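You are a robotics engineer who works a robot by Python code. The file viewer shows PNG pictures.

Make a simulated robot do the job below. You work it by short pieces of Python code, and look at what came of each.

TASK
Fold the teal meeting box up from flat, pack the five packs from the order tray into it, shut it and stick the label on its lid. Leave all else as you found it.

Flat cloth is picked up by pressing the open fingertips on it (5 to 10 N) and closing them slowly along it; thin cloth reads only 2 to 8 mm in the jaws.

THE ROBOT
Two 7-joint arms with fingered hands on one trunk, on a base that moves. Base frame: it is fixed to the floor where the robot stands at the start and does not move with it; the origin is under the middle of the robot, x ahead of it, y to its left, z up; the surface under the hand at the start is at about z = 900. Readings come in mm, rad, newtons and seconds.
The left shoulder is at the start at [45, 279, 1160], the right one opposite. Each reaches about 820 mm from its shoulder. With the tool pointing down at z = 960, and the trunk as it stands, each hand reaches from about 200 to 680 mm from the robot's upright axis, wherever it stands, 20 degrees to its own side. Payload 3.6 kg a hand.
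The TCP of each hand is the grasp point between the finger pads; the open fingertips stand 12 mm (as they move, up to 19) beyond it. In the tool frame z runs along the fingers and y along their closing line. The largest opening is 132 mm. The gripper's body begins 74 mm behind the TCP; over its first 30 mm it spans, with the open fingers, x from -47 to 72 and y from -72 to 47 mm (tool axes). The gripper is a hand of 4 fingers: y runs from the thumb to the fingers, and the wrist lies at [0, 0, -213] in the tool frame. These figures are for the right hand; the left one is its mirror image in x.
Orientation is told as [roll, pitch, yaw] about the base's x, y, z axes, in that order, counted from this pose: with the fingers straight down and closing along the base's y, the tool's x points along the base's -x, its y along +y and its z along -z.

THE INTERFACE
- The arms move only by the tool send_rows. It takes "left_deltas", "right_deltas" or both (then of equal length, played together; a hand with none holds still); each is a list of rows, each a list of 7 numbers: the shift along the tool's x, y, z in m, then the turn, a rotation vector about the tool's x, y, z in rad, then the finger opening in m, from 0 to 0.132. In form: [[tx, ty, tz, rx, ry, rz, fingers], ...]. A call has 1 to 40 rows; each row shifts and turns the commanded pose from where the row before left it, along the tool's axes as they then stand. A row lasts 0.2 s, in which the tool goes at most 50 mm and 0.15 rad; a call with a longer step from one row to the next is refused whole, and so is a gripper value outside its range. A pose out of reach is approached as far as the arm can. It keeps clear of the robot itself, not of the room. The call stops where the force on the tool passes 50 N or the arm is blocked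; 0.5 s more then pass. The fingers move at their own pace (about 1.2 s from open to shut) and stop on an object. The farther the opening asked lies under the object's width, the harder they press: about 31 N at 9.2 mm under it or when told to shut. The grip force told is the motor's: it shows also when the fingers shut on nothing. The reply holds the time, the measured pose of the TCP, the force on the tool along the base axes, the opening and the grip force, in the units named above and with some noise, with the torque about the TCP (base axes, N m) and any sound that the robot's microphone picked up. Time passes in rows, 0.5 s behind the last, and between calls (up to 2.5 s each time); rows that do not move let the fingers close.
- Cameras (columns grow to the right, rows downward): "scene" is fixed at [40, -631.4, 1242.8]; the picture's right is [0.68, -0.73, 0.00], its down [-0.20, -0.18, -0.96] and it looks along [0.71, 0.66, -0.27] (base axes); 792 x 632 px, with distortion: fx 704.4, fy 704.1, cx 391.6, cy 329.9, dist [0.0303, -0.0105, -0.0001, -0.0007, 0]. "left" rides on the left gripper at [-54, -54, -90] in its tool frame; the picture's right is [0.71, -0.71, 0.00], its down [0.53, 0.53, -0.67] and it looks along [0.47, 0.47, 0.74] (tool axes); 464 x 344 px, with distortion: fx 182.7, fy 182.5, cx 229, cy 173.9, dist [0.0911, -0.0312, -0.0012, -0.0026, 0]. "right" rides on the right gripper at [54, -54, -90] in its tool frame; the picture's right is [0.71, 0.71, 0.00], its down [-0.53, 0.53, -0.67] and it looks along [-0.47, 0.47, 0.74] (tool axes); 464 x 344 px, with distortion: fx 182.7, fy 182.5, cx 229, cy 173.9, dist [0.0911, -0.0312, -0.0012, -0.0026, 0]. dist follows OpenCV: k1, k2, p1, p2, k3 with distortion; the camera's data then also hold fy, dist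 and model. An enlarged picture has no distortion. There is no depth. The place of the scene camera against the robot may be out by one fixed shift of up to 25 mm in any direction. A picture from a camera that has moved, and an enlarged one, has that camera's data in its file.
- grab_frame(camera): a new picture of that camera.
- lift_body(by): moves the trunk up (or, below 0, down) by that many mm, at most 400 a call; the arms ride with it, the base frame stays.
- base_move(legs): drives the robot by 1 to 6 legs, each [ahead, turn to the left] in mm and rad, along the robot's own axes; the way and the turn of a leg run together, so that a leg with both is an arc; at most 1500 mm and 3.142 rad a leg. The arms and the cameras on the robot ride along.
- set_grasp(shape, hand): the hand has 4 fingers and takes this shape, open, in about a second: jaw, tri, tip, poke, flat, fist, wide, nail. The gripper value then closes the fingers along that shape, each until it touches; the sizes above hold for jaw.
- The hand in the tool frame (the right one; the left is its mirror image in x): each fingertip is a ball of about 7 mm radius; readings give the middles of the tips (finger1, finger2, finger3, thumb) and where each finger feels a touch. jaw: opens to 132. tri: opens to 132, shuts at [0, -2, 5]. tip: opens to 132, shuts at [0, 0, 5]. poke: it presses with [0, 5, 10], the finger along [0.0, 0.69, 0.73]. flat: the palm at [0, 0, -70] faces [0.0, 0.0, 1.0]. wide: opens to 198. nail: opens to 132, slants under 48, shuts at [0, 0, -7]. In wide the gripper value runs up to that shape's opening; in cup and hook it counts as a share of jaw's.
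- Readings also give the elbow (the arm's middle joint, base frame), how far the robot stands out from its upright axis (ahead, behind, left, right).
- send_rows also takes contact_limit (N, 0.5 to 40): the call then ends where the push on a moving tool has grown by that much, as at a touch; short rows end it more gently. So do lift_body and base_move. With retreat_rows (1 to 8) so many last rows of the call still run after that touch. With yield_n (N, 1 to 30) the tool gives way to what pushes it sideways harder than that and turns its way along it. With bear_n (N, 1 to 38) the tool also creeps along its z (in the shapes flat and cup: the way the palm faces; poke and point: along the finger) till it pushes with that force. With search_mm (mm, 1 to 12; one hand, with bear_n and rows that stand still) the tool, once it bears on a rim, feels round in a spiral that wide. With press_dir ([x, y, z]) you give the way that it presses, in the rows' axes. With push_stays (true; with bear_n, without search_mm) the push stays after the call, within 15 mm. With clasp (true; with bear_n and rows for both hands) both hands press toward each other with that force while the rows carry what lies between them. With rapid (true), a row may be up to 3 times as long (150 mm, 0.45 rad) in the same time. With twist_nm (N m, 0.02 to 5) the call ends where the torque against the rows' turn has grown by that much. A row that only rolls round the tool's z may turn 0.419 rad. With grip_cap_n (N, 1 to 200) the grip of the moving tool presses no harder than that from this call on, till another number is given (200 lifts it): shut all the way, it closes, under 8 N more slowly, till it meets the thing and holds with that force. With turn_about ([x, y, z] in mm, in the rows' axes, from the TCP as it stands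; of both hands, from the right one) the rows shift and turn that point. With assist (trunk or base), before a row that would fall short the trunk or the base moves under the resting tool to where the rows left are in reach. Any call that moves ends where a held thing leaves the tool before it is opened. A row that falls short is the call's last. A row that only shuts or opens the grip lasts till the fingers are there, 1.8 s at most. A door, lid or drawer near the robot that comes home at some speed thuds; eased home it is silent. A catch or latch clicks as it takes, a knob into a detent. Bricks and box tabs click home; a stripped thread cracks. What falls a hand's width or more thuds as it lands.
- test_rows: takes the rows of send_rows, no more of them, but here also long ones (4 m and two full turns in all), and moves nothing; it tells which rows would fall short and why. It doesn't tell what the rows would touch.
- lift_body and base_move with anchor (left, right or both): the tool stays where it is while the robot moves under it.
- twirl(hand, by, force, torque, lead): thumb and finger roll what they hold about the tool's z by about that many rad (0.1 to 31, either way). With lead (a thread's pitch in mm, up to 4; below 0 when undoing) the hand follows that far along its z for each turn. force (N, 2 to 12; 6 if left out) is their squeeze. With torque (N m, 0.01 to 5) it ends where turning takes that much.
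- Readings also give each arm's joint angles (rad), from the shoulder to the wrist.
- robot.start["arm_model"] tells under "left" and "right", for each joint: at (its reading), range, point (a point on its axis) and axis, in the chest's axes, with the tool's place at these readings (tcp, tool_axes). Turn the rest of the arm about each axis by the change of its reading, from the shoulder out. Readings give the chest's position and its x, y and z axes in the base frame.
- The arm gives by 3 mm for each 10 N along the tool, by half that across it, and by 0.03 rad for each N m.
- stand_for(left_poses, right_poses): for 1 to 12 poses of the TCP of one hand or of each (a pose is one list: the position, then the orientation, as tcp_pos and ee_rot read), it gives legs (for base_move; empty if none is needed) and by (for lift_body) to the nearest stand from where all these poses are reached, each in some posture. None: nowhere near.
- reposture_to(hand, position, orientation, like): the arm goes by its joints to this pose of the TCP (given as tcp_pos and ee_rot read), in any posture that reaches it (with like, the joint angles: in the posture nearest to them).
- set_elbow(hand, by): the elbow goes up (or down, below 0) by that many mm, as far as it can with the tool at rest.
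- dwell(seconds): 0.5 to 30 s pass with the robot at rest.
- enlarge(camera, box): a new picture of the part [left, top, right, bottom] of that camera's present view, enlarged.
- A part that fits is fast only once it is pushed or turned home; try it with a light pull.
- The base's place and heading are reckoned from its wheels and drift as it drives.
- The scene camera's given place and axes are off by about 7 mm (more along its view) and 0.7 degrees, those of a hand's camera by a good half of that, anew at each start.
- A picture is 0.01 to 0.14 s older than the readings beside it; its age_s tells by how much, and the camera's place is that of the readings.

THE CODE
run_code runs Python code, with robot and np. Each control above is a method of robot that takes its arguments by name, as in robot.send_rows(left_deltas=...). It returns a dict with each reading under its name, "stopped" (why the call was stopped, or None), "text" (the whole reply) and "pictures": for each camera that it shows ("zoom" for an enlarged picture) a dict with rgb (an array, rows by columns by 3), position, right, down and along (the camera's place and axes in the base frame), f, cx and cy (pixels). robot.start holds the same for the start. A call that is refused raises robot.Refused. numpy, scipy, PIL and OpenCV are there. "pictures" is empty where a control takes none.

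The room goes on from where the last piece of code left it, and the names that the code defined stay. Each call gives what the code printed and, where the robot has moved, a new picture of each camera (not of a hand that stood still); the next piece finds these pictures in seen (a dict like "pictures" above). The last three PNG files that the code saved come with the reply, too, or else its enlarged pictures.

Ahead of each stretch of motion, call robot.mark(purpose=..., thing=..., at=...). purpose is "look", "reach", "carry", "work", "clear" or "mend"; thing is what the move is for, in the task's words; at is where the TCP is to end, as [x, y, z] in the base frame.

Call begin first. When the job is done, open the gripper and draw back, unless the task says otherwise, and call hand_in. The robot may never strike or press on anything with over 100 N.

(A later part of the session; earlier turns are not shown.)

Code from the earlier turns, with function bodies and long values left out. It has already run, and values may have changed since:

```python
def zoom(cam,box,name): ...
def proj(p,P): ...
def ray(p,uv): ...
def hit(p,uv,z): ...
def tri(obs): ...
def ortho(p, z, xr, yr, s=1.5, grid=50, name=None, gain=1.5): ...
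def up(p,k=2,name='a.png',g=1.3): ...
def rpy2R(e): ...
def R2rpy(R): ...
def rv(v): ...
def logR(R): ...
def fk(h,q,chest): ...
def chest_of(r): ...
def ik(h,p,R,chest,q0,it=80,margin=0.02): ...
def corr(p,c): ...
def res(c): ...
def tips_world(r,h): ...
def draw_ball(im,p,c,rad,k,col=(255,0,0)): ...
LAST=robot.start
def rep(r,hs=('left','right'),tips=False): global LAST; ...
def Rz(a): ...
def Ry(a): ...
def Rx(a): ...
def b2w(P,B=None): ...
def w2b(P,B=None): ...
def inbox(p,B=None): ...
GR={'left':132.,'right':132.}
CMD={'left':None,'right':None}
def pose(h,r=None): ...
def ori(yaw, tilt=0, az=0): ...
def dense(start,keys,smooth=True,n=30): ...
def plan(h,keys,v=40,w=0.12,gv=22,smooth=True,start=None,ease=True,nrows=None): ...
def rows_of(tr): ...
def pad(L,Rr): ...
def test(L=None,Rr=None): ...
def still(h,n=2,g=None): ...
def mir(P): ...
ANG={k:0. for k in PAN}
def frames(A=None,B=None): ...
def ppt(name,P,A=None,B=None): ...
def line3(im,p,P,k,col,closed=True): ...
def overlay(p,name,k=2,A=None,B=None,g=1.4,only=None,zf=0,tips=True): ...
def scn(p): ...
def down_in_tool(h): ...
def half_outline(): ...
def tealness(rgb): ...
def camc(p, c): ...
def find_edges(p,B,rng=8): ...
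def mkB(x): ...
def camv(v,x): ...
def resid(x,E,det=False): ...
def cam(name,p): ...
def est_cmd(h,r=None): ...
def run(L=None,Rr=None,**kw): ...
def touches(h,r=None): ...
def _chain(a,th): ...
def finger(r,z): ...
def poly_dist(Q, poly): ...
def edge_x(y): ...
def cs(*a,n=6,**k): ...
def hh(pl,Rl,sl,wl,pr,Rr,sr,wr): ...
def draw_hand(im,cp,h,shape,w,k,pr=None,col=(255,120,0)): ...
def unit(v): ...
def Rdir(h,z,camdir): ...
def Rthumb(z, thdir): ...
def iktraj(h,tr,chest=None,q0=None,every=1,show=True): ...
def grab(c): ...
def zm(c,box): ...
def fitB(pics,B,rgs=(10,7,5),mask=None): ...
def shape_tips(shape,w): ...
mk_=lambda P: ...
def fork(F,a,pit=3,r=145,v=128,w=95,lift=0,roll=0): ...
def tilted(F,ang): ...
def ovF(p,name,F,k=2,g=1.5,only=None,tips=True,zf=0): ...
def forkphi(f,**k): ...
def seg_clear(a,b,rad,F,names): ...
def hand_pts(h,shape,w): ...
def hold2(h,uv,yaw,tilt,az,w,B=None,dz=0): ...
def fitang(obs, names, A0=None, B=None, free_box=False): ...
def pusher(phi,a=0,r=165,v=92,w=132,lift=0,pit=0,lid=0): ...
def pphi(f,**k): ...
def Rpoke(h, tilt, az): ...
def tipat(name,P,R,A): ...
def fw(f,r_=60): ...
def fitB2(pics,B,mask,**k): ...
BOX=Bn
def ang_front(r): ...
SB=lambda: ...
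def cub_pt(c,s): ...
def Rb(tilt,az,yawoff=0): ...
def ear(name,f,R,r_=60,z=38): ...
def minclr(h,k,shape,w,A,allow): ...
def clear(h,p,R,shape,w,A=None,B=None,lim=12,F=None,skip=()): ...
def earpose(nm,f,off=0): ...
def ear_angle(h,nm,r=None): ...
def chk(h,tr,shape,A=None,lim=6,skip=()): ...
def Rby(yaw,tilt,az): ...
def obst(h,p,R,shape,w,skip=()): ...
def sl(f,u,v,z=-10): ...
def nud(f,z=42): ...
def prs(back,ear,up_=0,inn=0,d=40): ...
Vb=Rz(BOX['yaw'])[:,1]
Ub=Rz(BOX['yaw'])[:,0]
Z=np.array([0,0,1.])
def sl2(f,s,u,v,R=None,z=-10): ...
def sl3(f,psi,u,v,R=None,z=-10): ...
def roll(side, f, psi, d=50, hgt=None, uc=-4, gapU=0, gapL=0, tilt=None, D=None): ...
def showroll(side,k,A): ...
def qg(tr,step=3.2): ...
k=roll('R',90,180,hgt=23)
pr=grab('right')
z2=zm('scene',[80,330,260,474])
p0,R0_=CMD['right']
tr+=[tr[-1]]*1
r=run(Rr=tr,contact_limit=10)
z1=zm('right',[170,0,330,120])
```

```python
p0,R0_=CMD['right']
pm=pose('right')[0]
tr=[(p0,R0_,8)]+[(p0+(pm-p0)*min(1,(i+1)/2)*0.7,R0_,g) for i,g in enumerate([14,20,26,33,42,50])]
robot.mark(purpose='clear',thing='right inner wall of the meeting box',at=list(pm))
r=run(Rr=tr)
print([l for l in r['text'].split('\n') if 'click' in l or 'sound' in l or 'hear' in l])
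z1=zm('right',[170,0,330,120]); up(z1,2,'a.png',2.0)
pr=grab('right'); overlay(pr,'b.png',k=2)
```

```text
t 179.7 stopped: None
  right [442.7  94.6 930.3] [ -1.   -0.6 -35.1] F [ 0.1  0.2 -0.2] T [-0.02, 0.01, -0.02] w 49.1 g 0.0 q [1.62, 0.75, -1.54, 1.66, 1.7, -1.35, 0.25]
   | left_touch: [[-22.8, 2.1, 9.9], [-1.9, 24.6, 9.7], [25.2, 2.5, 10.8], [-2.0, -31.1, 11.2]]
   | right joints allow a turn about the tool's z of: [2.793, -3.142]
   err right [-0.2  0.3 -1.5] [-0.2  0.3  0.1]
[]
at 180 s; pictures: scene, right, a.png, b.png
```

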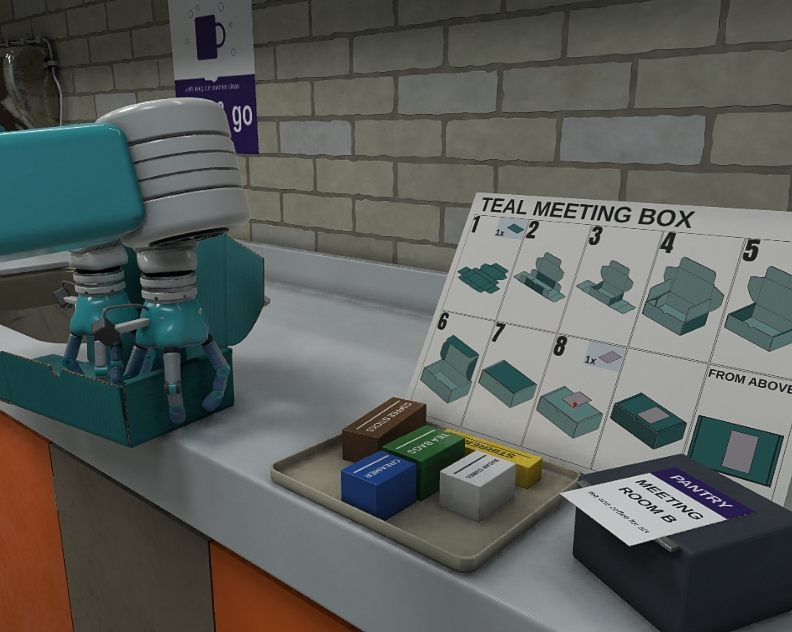

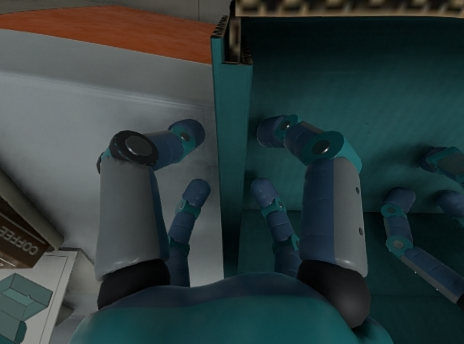

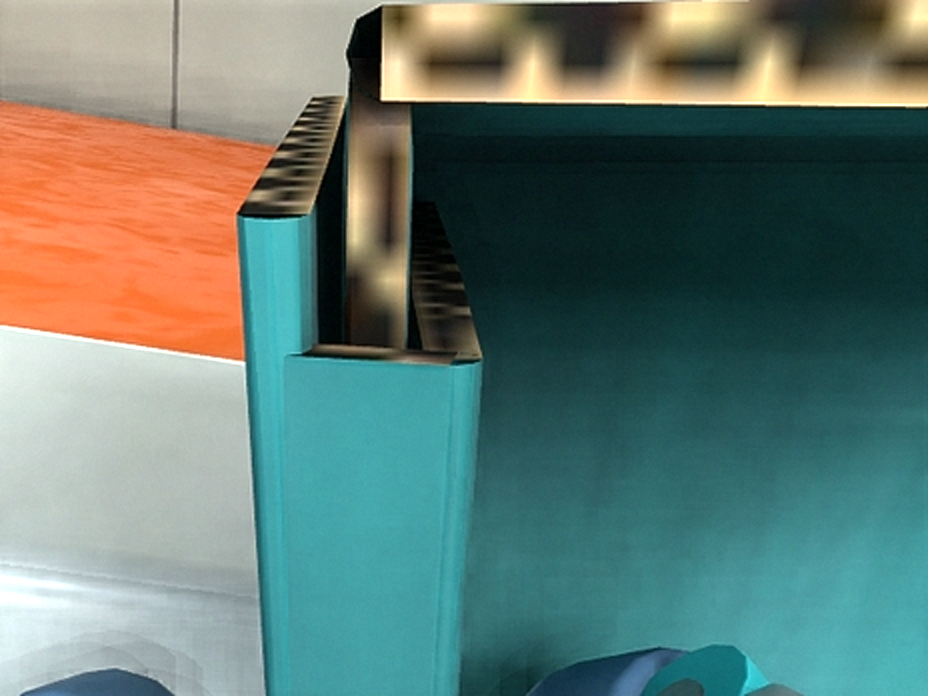

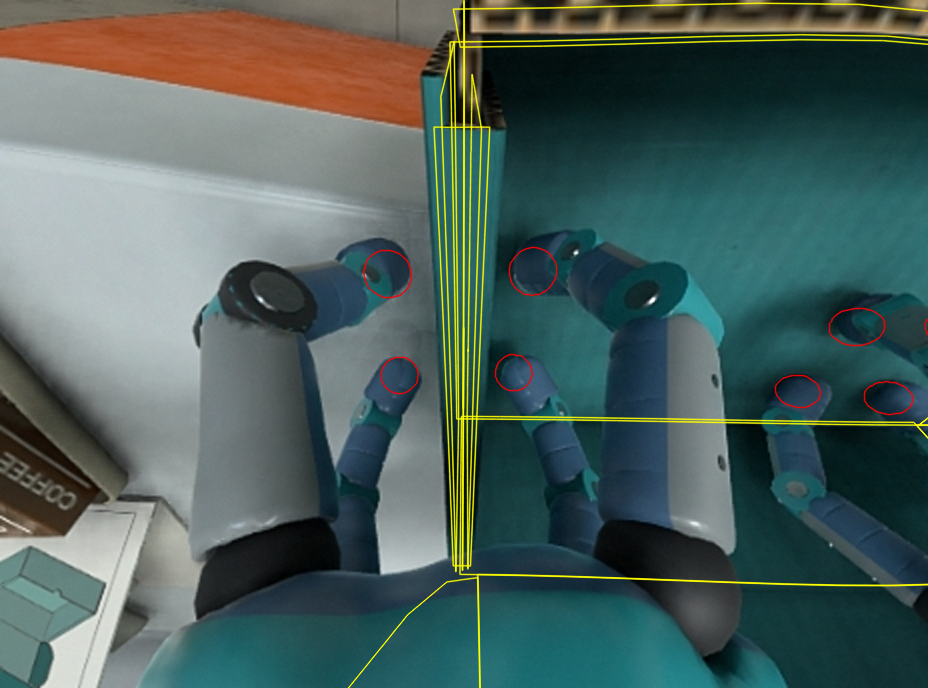

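```python
BOX['c']=BOX['c']+[0,-0.7,0]
ANG.update(front=85,back=85)
print([j['range'] for j in robot.start['arm_model']['left']['joints']] if 'joints' in robot.start['arm_model']['left'] else robot.start['arm_model']['left'])
ch=chest_of(LAST); q0=np.array(LAST['left_joint angles'])
for nm in ('eBL','eFL'):
    q=q0.copy()
    for f in (0,45,90,131):
        p,R=earpose(nm,f); q,e1,e2=ik('left',p,R,ch,q); print(nm,f,p.round(),q.round(2).tolist(),round(e1),round(e2,2))
```

```text
{'at': [1.15454, 1.18019, -0.61942, 2.19196, -1.34565, 1.93068, -0.29461], 'range': [[-1.15192, 2.96706], [-0.40143, 2.56563], [-2.56563, 2.56563], [0.03491, 2.51327], [-2.86234, 2.86234], [-2.00713, 2.00713], [-3.00197, 3.00197]], 'point': [[18.9, 214.5, 1.5], [37.3, 279.0, 12.9], [91.8, 355.1, 11.3], [240.6, 517.4, 20.0], [291.0, 445.3, 60.0], [342.2, 269.9, 130.5], [343.8, 269.9, 75.5]], 'axis': [[0.0003, -0.9553, -0.2956], [0.4036, -0.2703, 0.8741], [-0.5826, -0.8126, 0.0177], [0.3401, -0.2635, -0.9027], [-0.2613, 0.8956, -0.3599], [0.9565, 0.2904, 0.0282], [-0.0294, -0.0002, 0.9996]], 'slides': [False, False, False, False, False, False, False], 'tcp': [348.4, 269.9, -82.3], 'tool_axes': [[-0.9996, -0.0001, -0.0294], [-0.0001, 1.0, 0.0002], [0.0294, 0.0002, -0.9996]]}
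eBL 0 [482. 400. 937.] [1.24, 1.18, -1.42, 1.67, -0.72, 0.66, 1.96] 0 0.0
eBL 45 [440. 381. 946.] [1.39, 1.27, -1.62, 1.96, -0.91, 0.39, 2.29] 0 0.0
eBL 90 [423. 337. 953.] [2.1, 0.93, -2.46, 2.12, -1.12, -0.23, 2.97] 0 0.0
eBL 131 [439. 297. 958.] [2.26, 0.64, -2.54, 2.11, -0.6, -0.38, 2.89] 0 0.0
eFL 0 [307. 368. 938.] [1.52, 1.4, -1.86, 2.4, -1.55, 0.24, 2.86] 0 0.0
eFL 45 [353. 365. 946.] [1.49, 1.32, -1.7, 2.19, -1.07, 0.45, 2.38] 0 0.0
eFL 90 [384. 330. 954.] [1.52, 1.11, -1.6, 1.95, -0.94, 0.71, 2.21] 0 0.0
eFL 131 [383. 287. 959.] [1.57, 0.91, -1.57, 1.79, -0.92, 0.89, 2.09] 0 0.0
at 180 s; pictures: none, as the robot has not moved
```

```python
pR,RR_=CMD['right']; Rhold=Rdir('right',-Z,-Ub)
CMD['left']=est_cmd('left'); pL,RL_=CMD['left']; print(w2b(pL),w2b(pose('left')[0]))
kR=[(b2w([-4,-114,70]),Rhold,50),(b2w([0,-105,98]),Rhold,50),(b2w([18,-66,95]),Rhold,50),(b2w([24,-52,60]),Rhold,50),(b2w([24,-52,17]),Rhold,50)]
Re=earpose('eBL',0)[1]
kL=[(b2w([22,58,36]),RL_,50),(b2w([10,130,62]),Rby(150,18,90),50),(b2w([30,225,80]),Rb(42,90),50)]
n=12
trR=plan('right',kR,nrows=n); trL=plan('left',kL,nrows=n)
chk('right',trR,'jaw',lim=6); chk('left',trL,'jaw',lim=10)
print([hh(a[0],a[1],'jaw',50,b[0],b[1],'jaw',50)[0] for a,b in zip(trL,trR)])
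print(cs('left',kL[-1][0],kL[-1][1],'poke',0,lim=25), '|', cs('left',kL[-1][0],kL[-1][1],'jaw',132,lim=25))
t=test(L=trL,Rr=trR)
e0=earpose('eBL',0,off=5)
appr=[(b2w([85,222,50]),Rb(50,90)),(b2w([100,200,38]),Re),e0]
fold=[earpose('eBL',f) for f in (0,15,30,45,60,75,90,105,120,135)]
st=(kL[-1][0],kL[-1][1],0)
tr=plan('left',appr,start=st,v=22); chk('left',tr,'poke',lim=6)
for f in (0,30,60,90,120,135):
    k=earpose('eBL',f); print(f,minclr('left',k,'poke',0,{'eBL':f},('eBL',)),hh(k[0],k[1],'poke',0,kR[-1][0]-7*Z,Rhold,'jaw',50))
full=plan('left',[k[:2] for k in kL]+appr+fold,v=30); iktraj('left',full,every=3); t=test(L=full)
```

```text
[25.3 51.8  1.8] [25.4 52.4 10.3]
rows 12 12:f1.tip-base 5
rows 12 0:f1.tip-table -8; 1:f1.tip-base 7
[68, 69, 88, 106, 127, 136, 137, 137, 142, 155, 170, 186, 194]
 | th.tip-iL:21 th.tip-table:23
every row is in reach
left fingertips at the last pose, as now bent (base frame): [[389.0, 429.0, 975.0], [417.0, 415.0, 991.0], [439.0, 438.0, 974.0], [410.0, 456.0, 955.0]]
right fingertips at the last pose, as now bent (base frame): [[432.0, 179.0, 916.0], [476.0, 186.0, 916.0], [485.0, 143.0, 916.0], [441.0, 136.0, 915.0]]
rows 7 7:th.D-eBL 5
0 (3.2, 'f2.D', 'eBL') (175, 'f2.D', 'f2.M')
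30 (6.2, 'f2.D', 'eBL') (168, 'f2.M', 'palm')
60 (9.4, 'f2.D', 'eBL') (146, 'f2.M', 'palm')
90 (13.2, 'f2.D', 'eBL') (115, 'f2.M', 'palm')
120 (1.8, 'cam', 'eFL') (82, 'f2.M', 'palm')
135 (0.4, 'cam', 'eFL') (67, 'f2.M', 'palm')
0 [1.8, 0.48, -1.79, 1.49, -1.27, 1.11, 2.2] el [ 329.  505. 1234.] err 0 0.00
3 [1.84, 0.68, -1.75, 1.68, -1.24, 1.06, 2.3] el [ 315.  559. 1265.] err 0 0.00
6 [1.77, 1.04, -1.73, 1.94, -1.23, 0.85, 2.4] el [ 270.  666. 1264.] err 0 0.00
9 [1.62, 1.31, -1.67, 1.98, -1.02, 0.76, 2.28] el [ 215.  735. 1244.] err 0 0.00
12 [1.41, 1.38, -1.56, 1.87, -0.74, 0.68, 2.05] el [ 195.  758. 1211.] err 0 0.00
15 [1.3, 1.17, -1.5, 1.64, -0.63, 0.65, 1.89] el [ 238.  728. 1166.] err 0 0.00
18 [1.78, 1.18, -2.07, 2.08, -0.98, 0.08, 2.57] el [ 242.  702. 1262.] err 0 0.00
21 [2.24, 0.65, -2.52, 2.1, -0.56, -0.36, 2.84] el [ 272.  532. 1361.] err 0 0.00
every row is in reach
left fingertips at the last pose, as now bent (base frame): [[420.0, 279.0, 949.0], [451.0, 280.0, 967.0], [461.0, 309.0, 949.0], [427.0, 311.0, 928.0]]
at 180 s; pictures: scene
```

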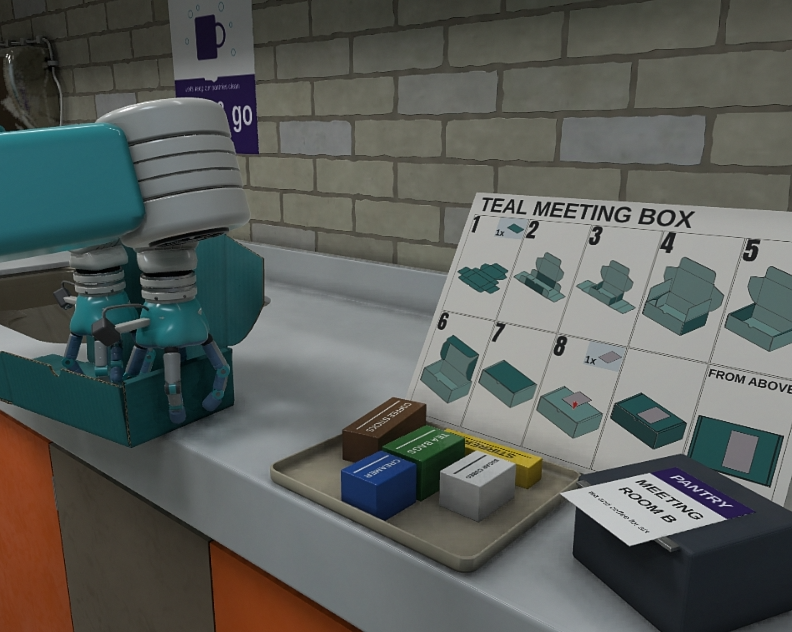

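```python
kL=[(b2w([20,58,36]),RL_,50),(b2w([0,130,66]),Rby(150,15,90),50),(b2w([-20,232,84]),Rb(40,90),50)]
trL=plan('left',kL,nrows=n); chk('left',trL,'jaw',lim=10)
print(cs('left',kL[-1][0],kL[-1][1],'poke',0,lim=25), '|', cs('left',kL[-1][0],kL[-1][1],'jaw',132,lim=25))
e0=earpose('eFL',0,off=5); Re=e0[1]
appr=[(b2w([-85,222,52]),Re),(b2w([-101,200,38]),Re),e0]
fold=[earpose('eFL',f) for f in (0,15,30,45,60,75,90,105,120,135)]
st=(kL[-1][0],kL[-1][1],0)
tr=plan('left',appr,start=st,v=22); chk('left',tr,'poke',lim=6)
for f in (0,30,60,90,120,135):
    k=earpose('eFL',f); print(f,minclr('left',k,'poke',0,{'eFL':f},('eFL',)),hh(k[0],k[1],'poke',0,kR[-1][0]-7*Z,Rhold,'jaw',50))
for f in (0,30,60,90,120,135):
    k=earpose('eBL',f); print(f,minclr('left',k,'poke',0,{'eBL':f,'eFL':86},('eBL',)))
full=plan('left',[k[:2] for k in kL]+appr+fold,v=30); iktraj('left',full,every=3); t=test(L=full)
```

```text
rows 12 0:f1.tip-table -8; 1:f1.tip-base 7
 | 
rows 7 7:f2.D-eFL 4
0 (1.1, 'f2.D', 'eFL') (184, 'f2.M', 'f1.M')
30 (3.4, 'f2.D', 'eFL') (171, 'f2.M', 'f1.M')
60 (6.7, 'f2.D', 'eFL') (146, 'f2.M', 'palm')
90 (10.6, 'f2.D', 'eFL') (113, 'f2.M', 'palm')
120 (14.1, 'f1.D', 'eFL') (85, 'f2.M', 'palm')
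135 (7.3, 'f1.D', 'eFL') (68, 'f3.M', 'palm')
0 (3.2, 'f2.D', 'eBL')
30 (6.2, 'f2.D', 'eBL')
60 (9.4, 'f2.D', 'eBL')
90 (2.8, 'f1.D', 'eFL')
120 (9.3, 'f1.P', 'eFL')
135 (5.2, 'f3.M', 'fL')
0 [1.8, 0.48, -1.79, 1.49, -1.27, 1.11, 2.2] el [ 329.  505. 1234.] err 0 0.00
3 [1.86, 0.68, -1.75, 1.7, -1.23, 1.07, 2.32] el [ 314.  559. 1268.] err 0 0.00
6 [1.81, 1.06, -1.75, 2.0, -1.24, 0.87, 2.47] el [ 265.  668. 1274.] err 0 0.00
9 [1.68, 1.39, -1.72, 2.12, -1.08, 0.74, 2.39] el [ 196.  745. 1256.] err 0 0.00
12 [1.53, 1.58, -1.72, 2.3, -1.0, 0.51, 2.34] el [ 142.  780. 1241.] err 0 0.00
15 [1.6, 1.42, -1.98, 2.44, -1.61, 0.19, 2.91] el [ 186.  757. 1237.] err 0 0.00
18 [1.53, 1.23, -1.7, 2.08, -0.97, 0.53, 2.29] el [ 233.  725. 1220.] err 0 0.00
21 [1.59, 0.95, -1.61, 1.82, -0.89, 0.84, 2.09] el [ 289.  656. 1214.] err 0 0.00
22 [1.61, 0.91, -1.61, 1.8, -0.89, 0.87, 2.08] el [ 297.  643. 1215.] err 0 0.00
every row is in reach
left fingertips at the last pose, as now bent (base frame): [[355.0, 292.0, 951.0], [371.0, 263.0, 965.0], [402.0, 273.0, 950.0], [387.0, 305.0, 933.0]]
at 180 s; pictures: scene
```

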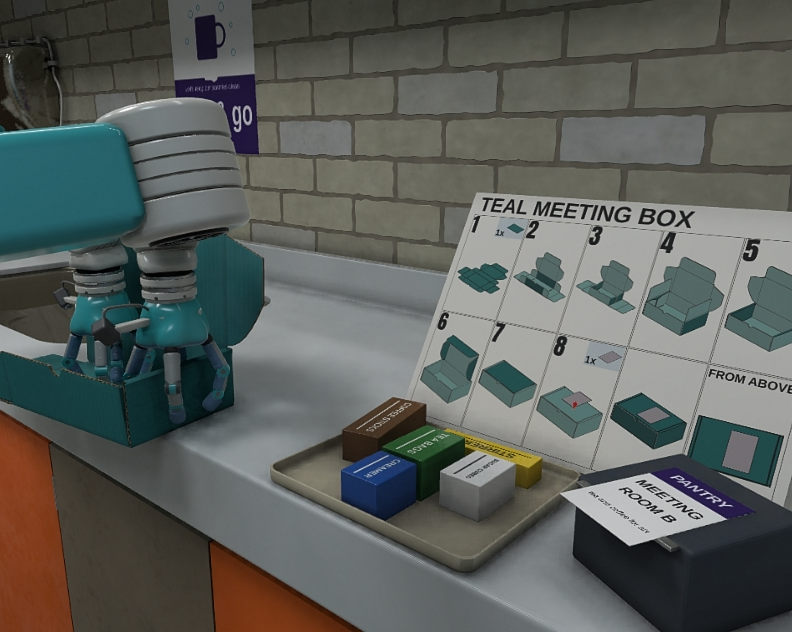

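```python
robot.mark(purpose='reach',thing='floor of the meeting box (right hand holds it; left hand goes to the left ears)',at=list(kR[-1][0]))
r=run(L=trL,Rr=trR)
pr=grab('right'); overlay(pr,'a.png',k=2)
pl=grab('left'); overlay(pl,'b.png',k=2)
print(w2b(pose('right')[0]))
```

```text
t 183.5 stopped: None
  left [364.  433.1 980.9] [  39.5   -0.6 -169.9] F [ 0.  -0.3  0. ] T [0.01, 0.02, 0.0] w 49.4 g 0.0 q [1.57, 1.52, -1.7, 2.2, -1.0, 0.62, 2.38]
  right [457.3 159.8 922.2] [  0.1  -0.2 -35. ] F [-0.4  0.   0.7] T [-0.03, 0.0, -0.03] w 49.1 g 0.1 q [1.62, 0.54, -1.52, 1.46, 1.69, -1.34, 0.26]
   | left joints allow a turn about the tool's z of: [5.585, -1.222]
   | right joints allow a turn about the tool's z of: [2.793, -3.142]
   err left [-1.5  0.6 -5.6] [ 0.4  0.6 -0.1]
   err right [-1.6 -0.9  2.7] [-0.1 -0.2 -0.2]
[ 22.3 -52.6  19.7]
at 184 s; pictures: scene, right, left, a.png, b.png
```

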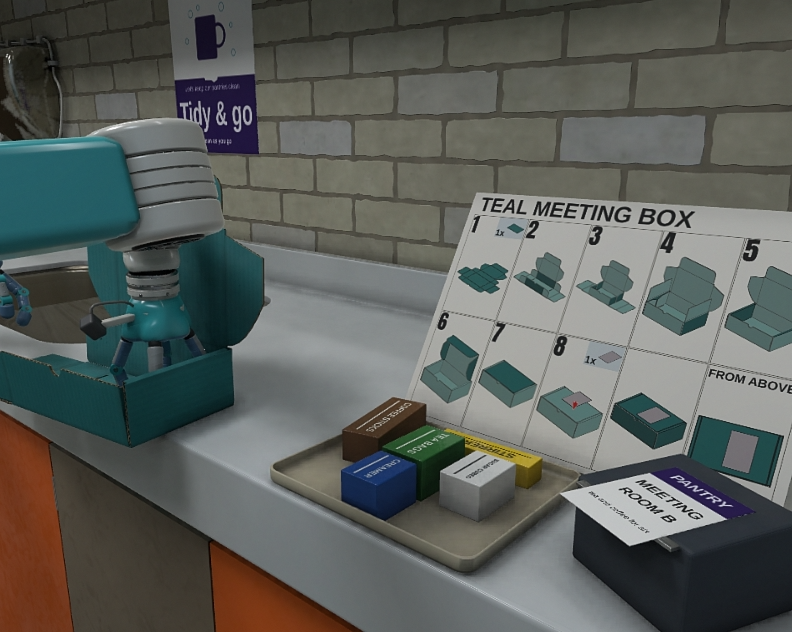

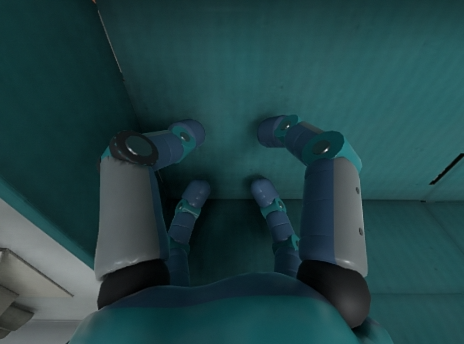

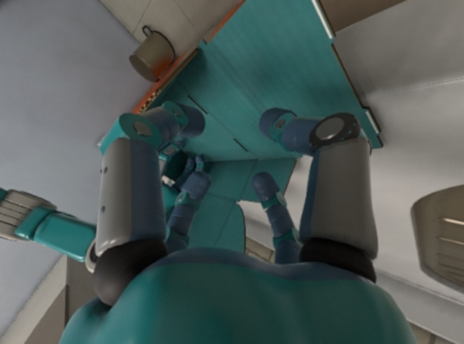

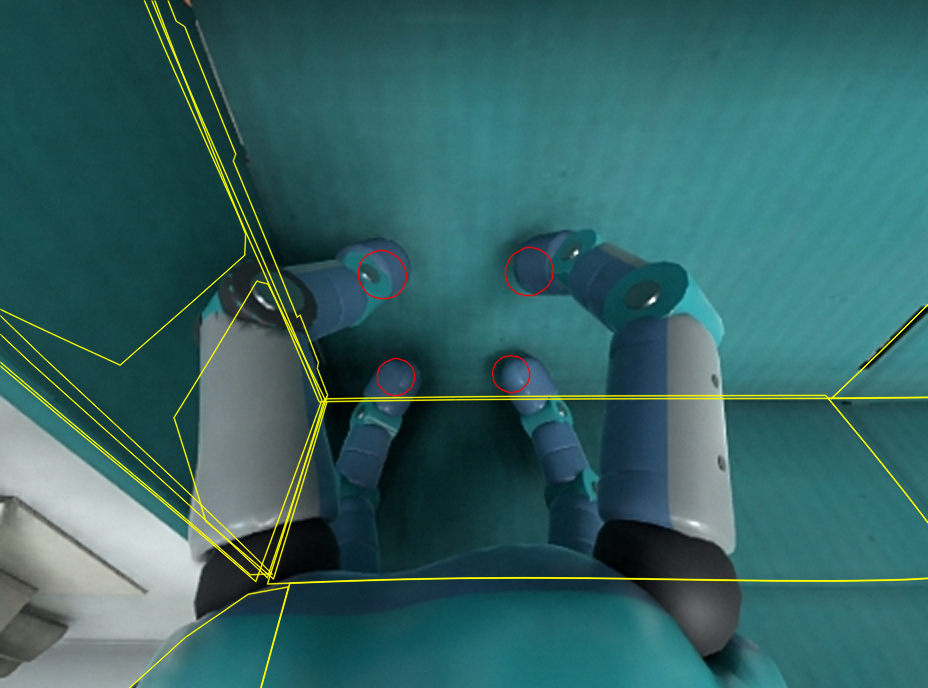

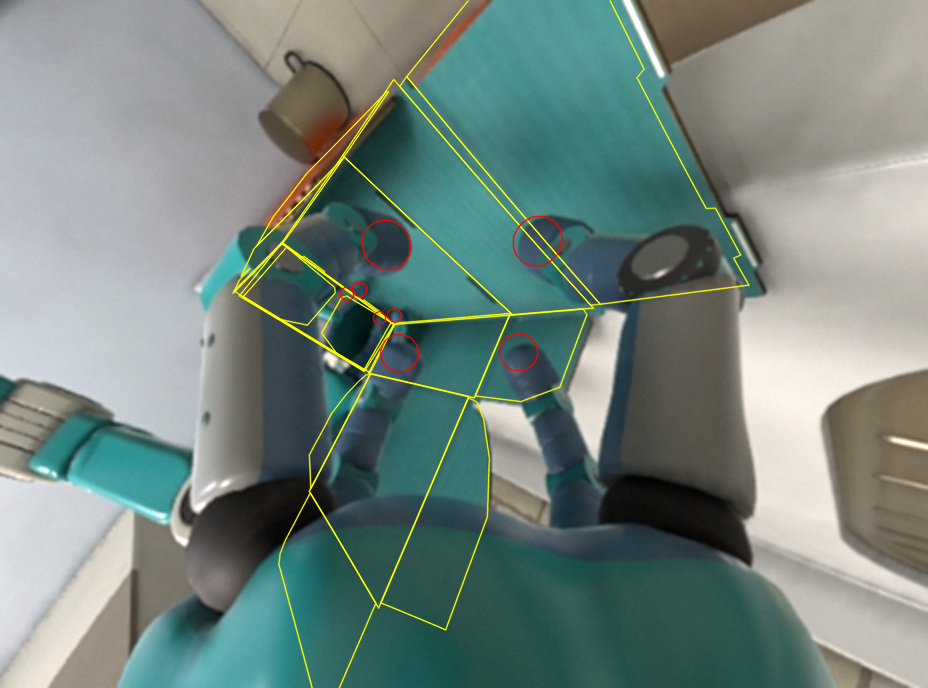

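```python
tr=plan('right',[(b2w([24,-52,10]),Rhold,50)],v=5); tr+=[tr[-1]]*4
r=run(Rr=tr,bear_n=28,push_stays=True)
r=robot.set_grasp(shape='poke',hand='left'); rep(r,('left','right')); GR['left']=0; CMD['left']=est_cmd('left')
pl=grab('left'); overlay(pl,'b.png',k=2)
z2=zm('scene',[0,230,420,565]); overlay(z2,'a.png',k=1,g=1.5,B=SB())
```

```text
t 184.9 stopped: None
  right [457.7 160.6 915.6] [  0.3   0.  -34.4] F [-4.7 -4.8 28.1] T [-0.33, 0.1, 0.02] w 51.3 g 0.0 q [1.61, 0.53, -1.52, 1.44, 1.68, -1.34, 0.24]
   | right_touch: [[30.8, -1.6, 12.1], [0.1, 29.9, 12.2], [-30.6, -1.0, 11.9], [0.2, -33.5, 12.0]]
   | right joints allow a turn about the tool's z of: [2.793, -3.142]
   err right [-1.2 -0.1  3.1] [ 0.2 -0.2  0.4]
t 186.5 stopped: None
  left [361.  432.8 983.6] [  39.8   -0.6 -169.9] F [ 0.4 -0.4  0.3] T [0.01, 0.0, 0.02] w 0.0 g 0.1 q [1.56, 1.52, -1.7, 2.2, -1.0, 0.62, 2.38]
  right [457.7 160.6 916. ] [  0.4  -0.1 -34.4] F [-4.1 -4.3 29. ] T [-0.24, 0.1, -0.02] w 49.5 g 0.1 q [1.61, 0.53, -1.52, 1.44, 1.68, -1.34, 0.24]
   | right_touch: [[30.9, -0.5, 13.1], [0.2, 31.2, 12.7], [-31.7, -1.1, 12.8], [0.5, -34.3, 12.8]]
at 187 s; pictures: scene, right, left, b.png, a.png
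```

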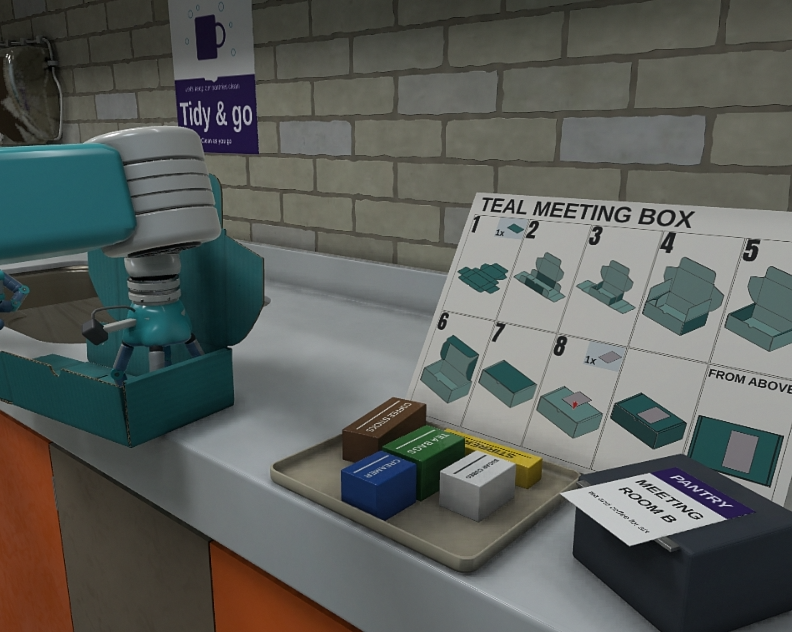

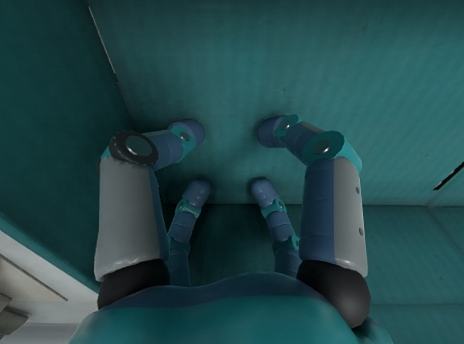

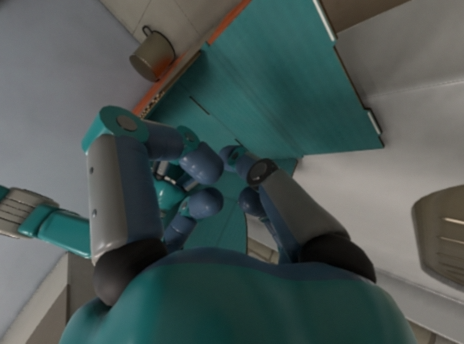

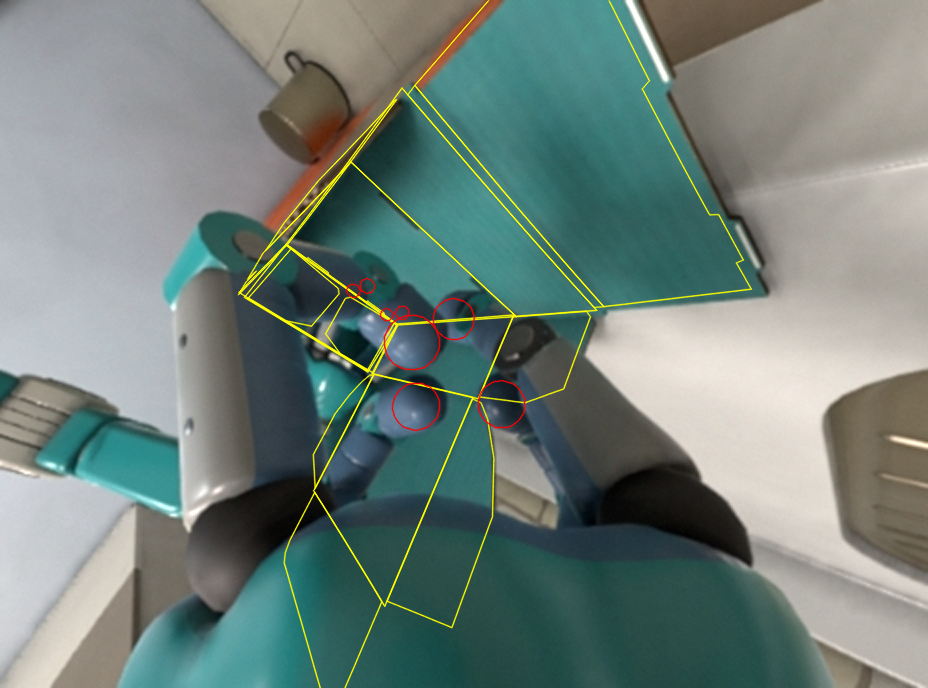

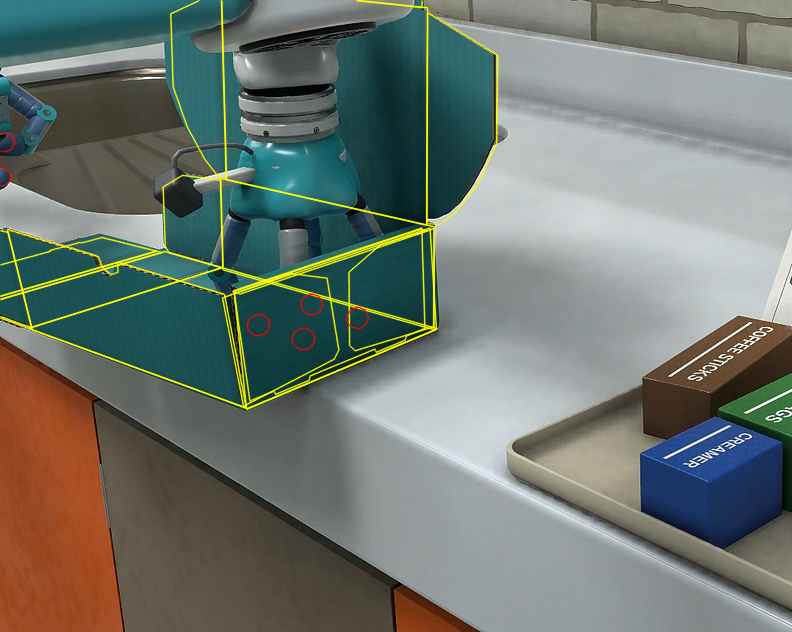

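```python
robot.mark(purpose='reach',thing='front-left ear of the meeting box',at=list(e0[0]))
tr=plan('left',appr,v=24); chk('left',tr,'poke',lim=5); t=test(L=tr)
r=run(L=tr)
print(w2b(tips_world(LAST,'left')[3]), ear_angle('left','eFL'))
pl=grab('left'); overlay(pl,'b.png',k=2)
```

```text
rows 7 7:f2.D-eFL 4
every row is in reach
left fingertips at the last pose, as now bent (base frame): [[284.0, 383.0, 952.0], [303.0, 374.0, 965.0], [318.0, 389.0, 952.0], [305.0, 363.0, 934.0]]
t 188.4 stopped: None
  left [302.7 366.4 935.9] [  47.8    0.3 -169.8] F [-1.1  1.1  0.3] T [0.01, 0.06, 0.02] w 0.0 g 0.1 q [1.54, 1.38, -1.93, 2.41, -1.68, 0.2, 2.97]
   | right_touch: [[30.8, -0.6, 13.9], [0.1, 31.4, 13.8], [-31.1, -1.5, 13.0], [0.3, -34.0, 12.5]]
   | left joints allow a turn about the tool's z of: [6.283, 0.0]
   err left [ 0.5 -0.9 -1.3] [ 0.2 -0.3  0. ]
[-93.1 173.7  28.8] -3.179134830503445
at 188 s; pictures: scene, left, b.png
```

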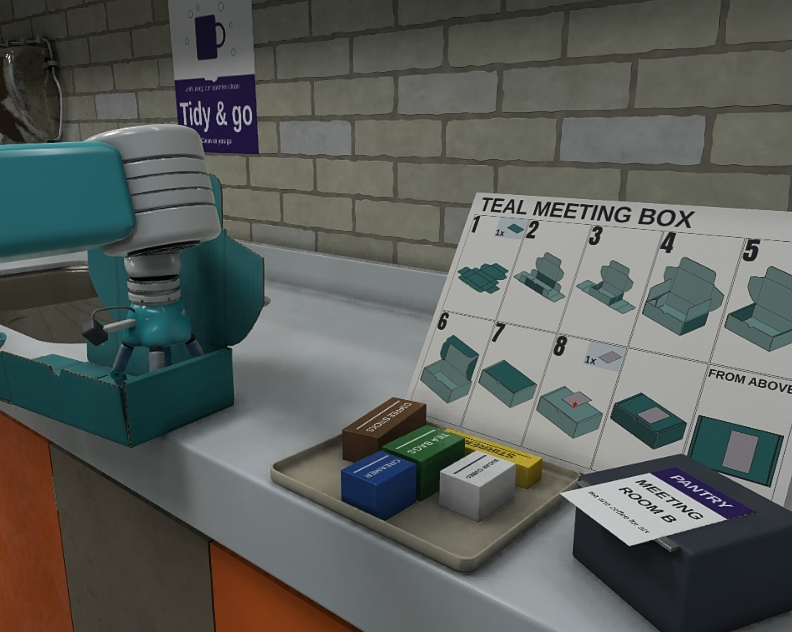

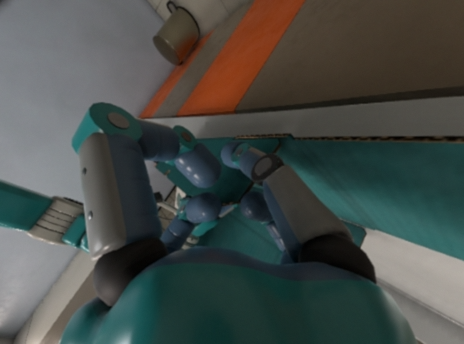

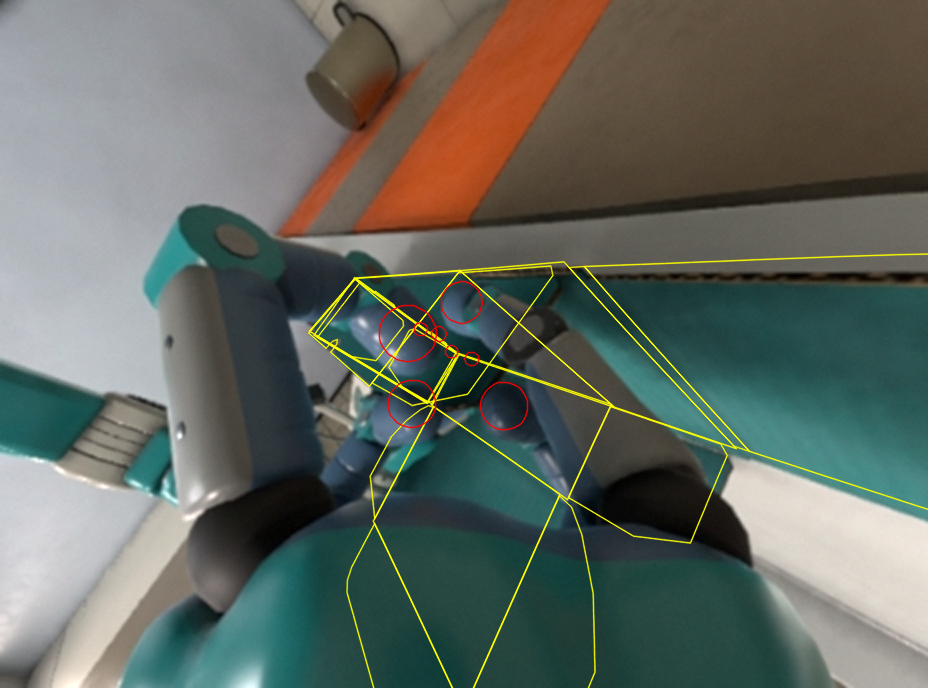

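```python
fold=[earpose('eFL',f) for f in (5,15,30,45,60,75,90,105,120,135)]
tr=plan('left',fold,v=10); t=test(L=tr); iktraj('left',tr,every=3)
if 'every row is in reach' in t['text']:
    robot.mark(purpose='work',thing='front-left ear of the meeting box',at=list(fold[-1][0]))
    r=run(L=tr); print(w2b(tips_world(LAST,'left')[3]), ear_angle('left','eFL'))
    ANG['eFL']=ear_angle('left','eFL')
    pl=grab('left'); overlay(pl,'b.png',k=2)
    z2=zm('scene',[0,230,280,453]); overlay(z2,'a.png',k=1,g=1.5,B=SB())
```

```text
every row is in reach
left fingertips at the last pose, as now bent (base frame): [[372.0, 307.0, 980.0], [383.0, 285.0, 992.0], [407.0, 293.0, 980.0], [382.0, 282.0, 953.0]]
0 [1.51, 1.38, -1.9, 2.4, -1.7, 0.21, 2.98] el [ 194.  755. 1230.] err 0 0.00
3 [1.5, 1.37, -1.83, 2.31, -1.24, 0.29, 2.54] el [ 197.  753. 1229.] err 0 0.00
6 [1.47, 1.31, -1.71, 2.18, -1.08, 0.43, 2.38] el [ 212.  743. 1221.] err 0 0.00
9 [1.48, 1.21, -1.64, 2.05, -0.99, 0.57, 2.28] el [ 237.  723. 1215.] err 0 0.00
12 [1.5, 1.07, -1.6, 1.91, -0.94, 0.73, 2.18] el [ 265.  692. 1211.] err 0 0.00
15 [1.54, 0.95, -1.58, 1.81, -0.92, 0.85, 2.11] el [ 289.  658. 1211.] err 0 0.00
17 [1.56, 0.9, -1.57, 1.79, -0.93, 0.88, 2.09] el [ 297.  643. 1212.] err 0 0.00
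t 193.1 stopped: None
  left [382.9 285.8 957.7] [ 36.3  -0.2 158.1] F [0.7 1.1 0.2] T [0.01, 0.0, 0.02] w 0.0 g 0.1 q [1.56, 0.91, -1.57, 1.79, -0.92, 0.89, 2.08]
   | left_touch: [-, -, -, [-2.2, 3.4, 9.7]]
   | right_touch: [[30.5, -1.0, 13.0], [0.7, 31.6, 12.9], [-31.2, -0.5, 13.1], [0.9, -34.2, 12.5]]
   | left joints allow a turn about the tool's z of: [5.236, -1.92]
   err left [ 1.1  3.1 -0.9] [-0.2  0.3 -0.1]
[-31.3  82.   51. ] 132.9206335665889
at 193 s; pictures: scene, left, b.png, a.png
```

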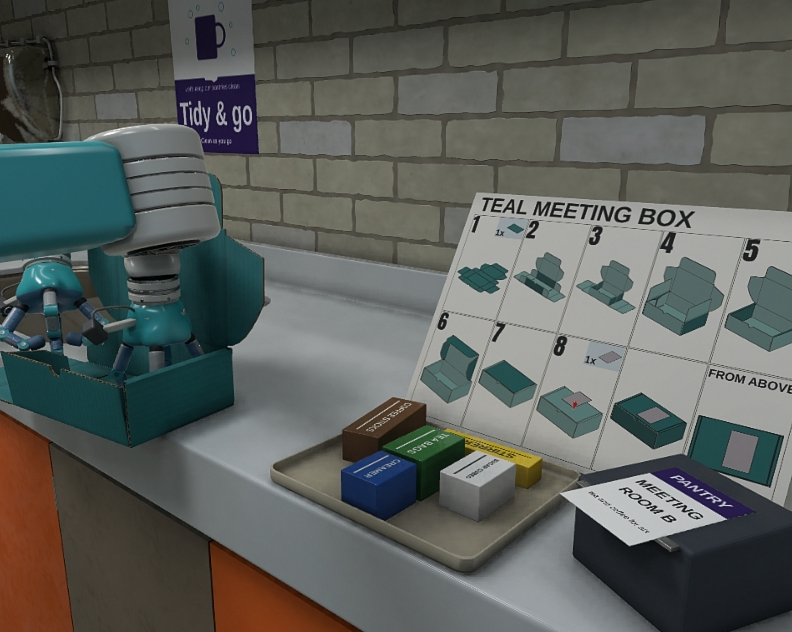

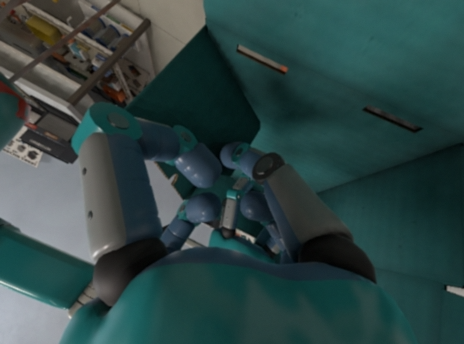

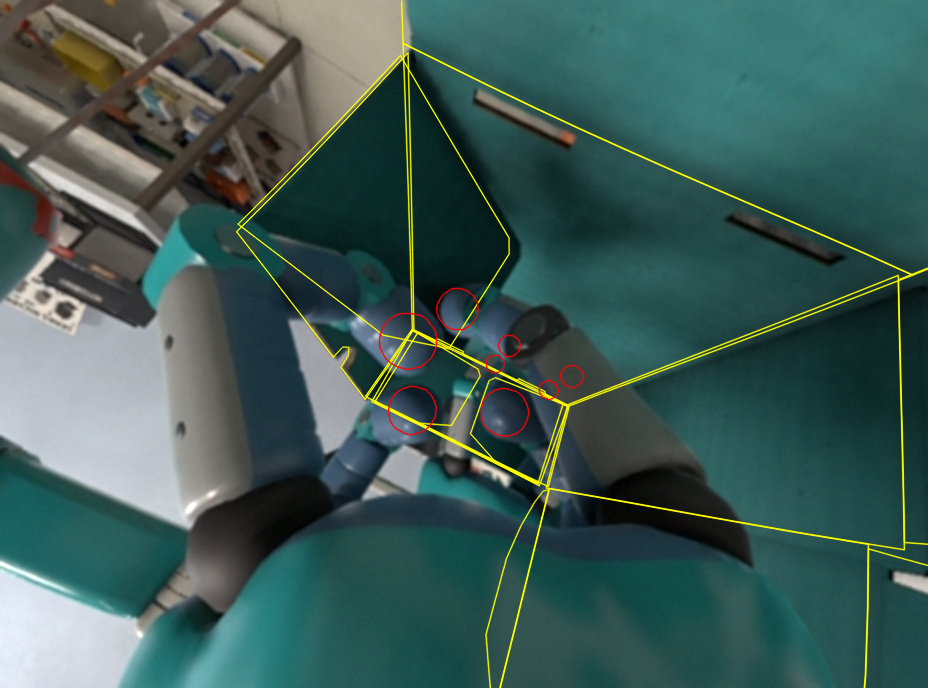

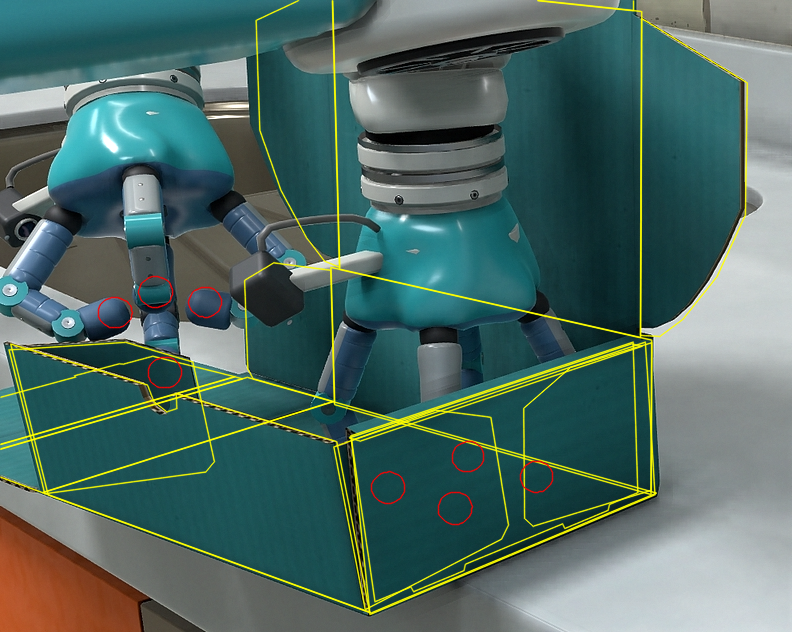

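```python
rel=[earpose('eFL',f) for f in (120,105,92,82)]
tr1=plan('left',rel,v=11)
e0=earpose('eBL',0,off=5); Re=e0[1]
appr=[(b2w([-5,165,50]),Rb(47,86)),(b2w([50,212,45]),Re),(b2w([92,212,38]),Re),(b2w([101,196,36]),Re),e0]
tr2=plan('left',appr,v=26,start=tr1[-1]); chk('left',tr2,'poke',A={'eFL':88},lim=6)
tr=tr1+tr2[1:]; t=test(L=tr); iktraj('left',tr,every=3)
if 'every row is in reach' in t['text']:
    robot.mark(purpose='reach',thing='back-left ear of the meeting box',at=list(e0[0]))
    r=run(L=tr); print(w2b(tips_world(LAST,'left')[3]), ear_angle('left','eBL'))
    ANG['eFL']=88
    pl=grab('left'); overlay(pl,'b.png',k=2)
    z2=zm('scene',[0,230,280,453]); overlay(z2,'a.png',k=1,g=1.5,B=SB())
```

```text
rows 9 9:th.D-eBL 5
every row is in reach
left fingertips at the last pose, as now bent (base frame): [[464.0, 418.0, 954.0], [485.0, 409.0, 970.0], [502.0, 424.0, 954.0], [487.0, 396.0, 934.0]]
0 [1.55, 0.9, -1.57, 1.78, -0.92, 0.89, 2.08] el [ 296.  646. 1210.] err 0 0.00
3 [1.52, 1.02, -1.59, 1.86, -0.93, 0.79, 2.14] el [ 277.  677. 1211.] err 0 0.00
6 [1.49, 1.14, -1.62, 1.98, -0.96, 0.65, 2.23] el [ 251.  709. 1213.] err 0 0.00
9 [1.36, 1.31, -1.57, 2.02, -0.89, 0.52, 2.18] el [ 210.  748. 1202.] err 0 0.00
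12 [1.19, 1.29, -1.41, 1.77, -0.68, 0.66, 1.9] el [ 204.  754. 1173.] err 0 0.00
15 [1.23, 1.15, -1.43, 1.63, -0.7, 0.66, 1.92] el [ 236.  728. 1161.] err 0 0.00
t 196.5 stopped: None
  left [485.1 400.6 935.4] [  51.8    0.3 -169.8] F [-1.3 -0.2 -0.4] T [-0.01, 0.01, 0.02] w 0.0 g 0.0 q [1.23, 1.16, -1.43, 1.64, -0.7, 0.66, 1.92]
   | right_touch: [[31.5, -2.7, 13.0], [0.3, 32.2, 13.2], [-31.1, -1.8, 13.1], [0.7, -34.1, 12.3]]
   | left joints allow a turn about the tool's z of: [5.236, -2.094]
   err left [-1.7 -0.  -1.5] [ 0.3 -0.2  0. ]
[ 92.1 174.   29.3] -2.149402242971089
at 196 s; pictures: scene, left, b.png, a.png
```

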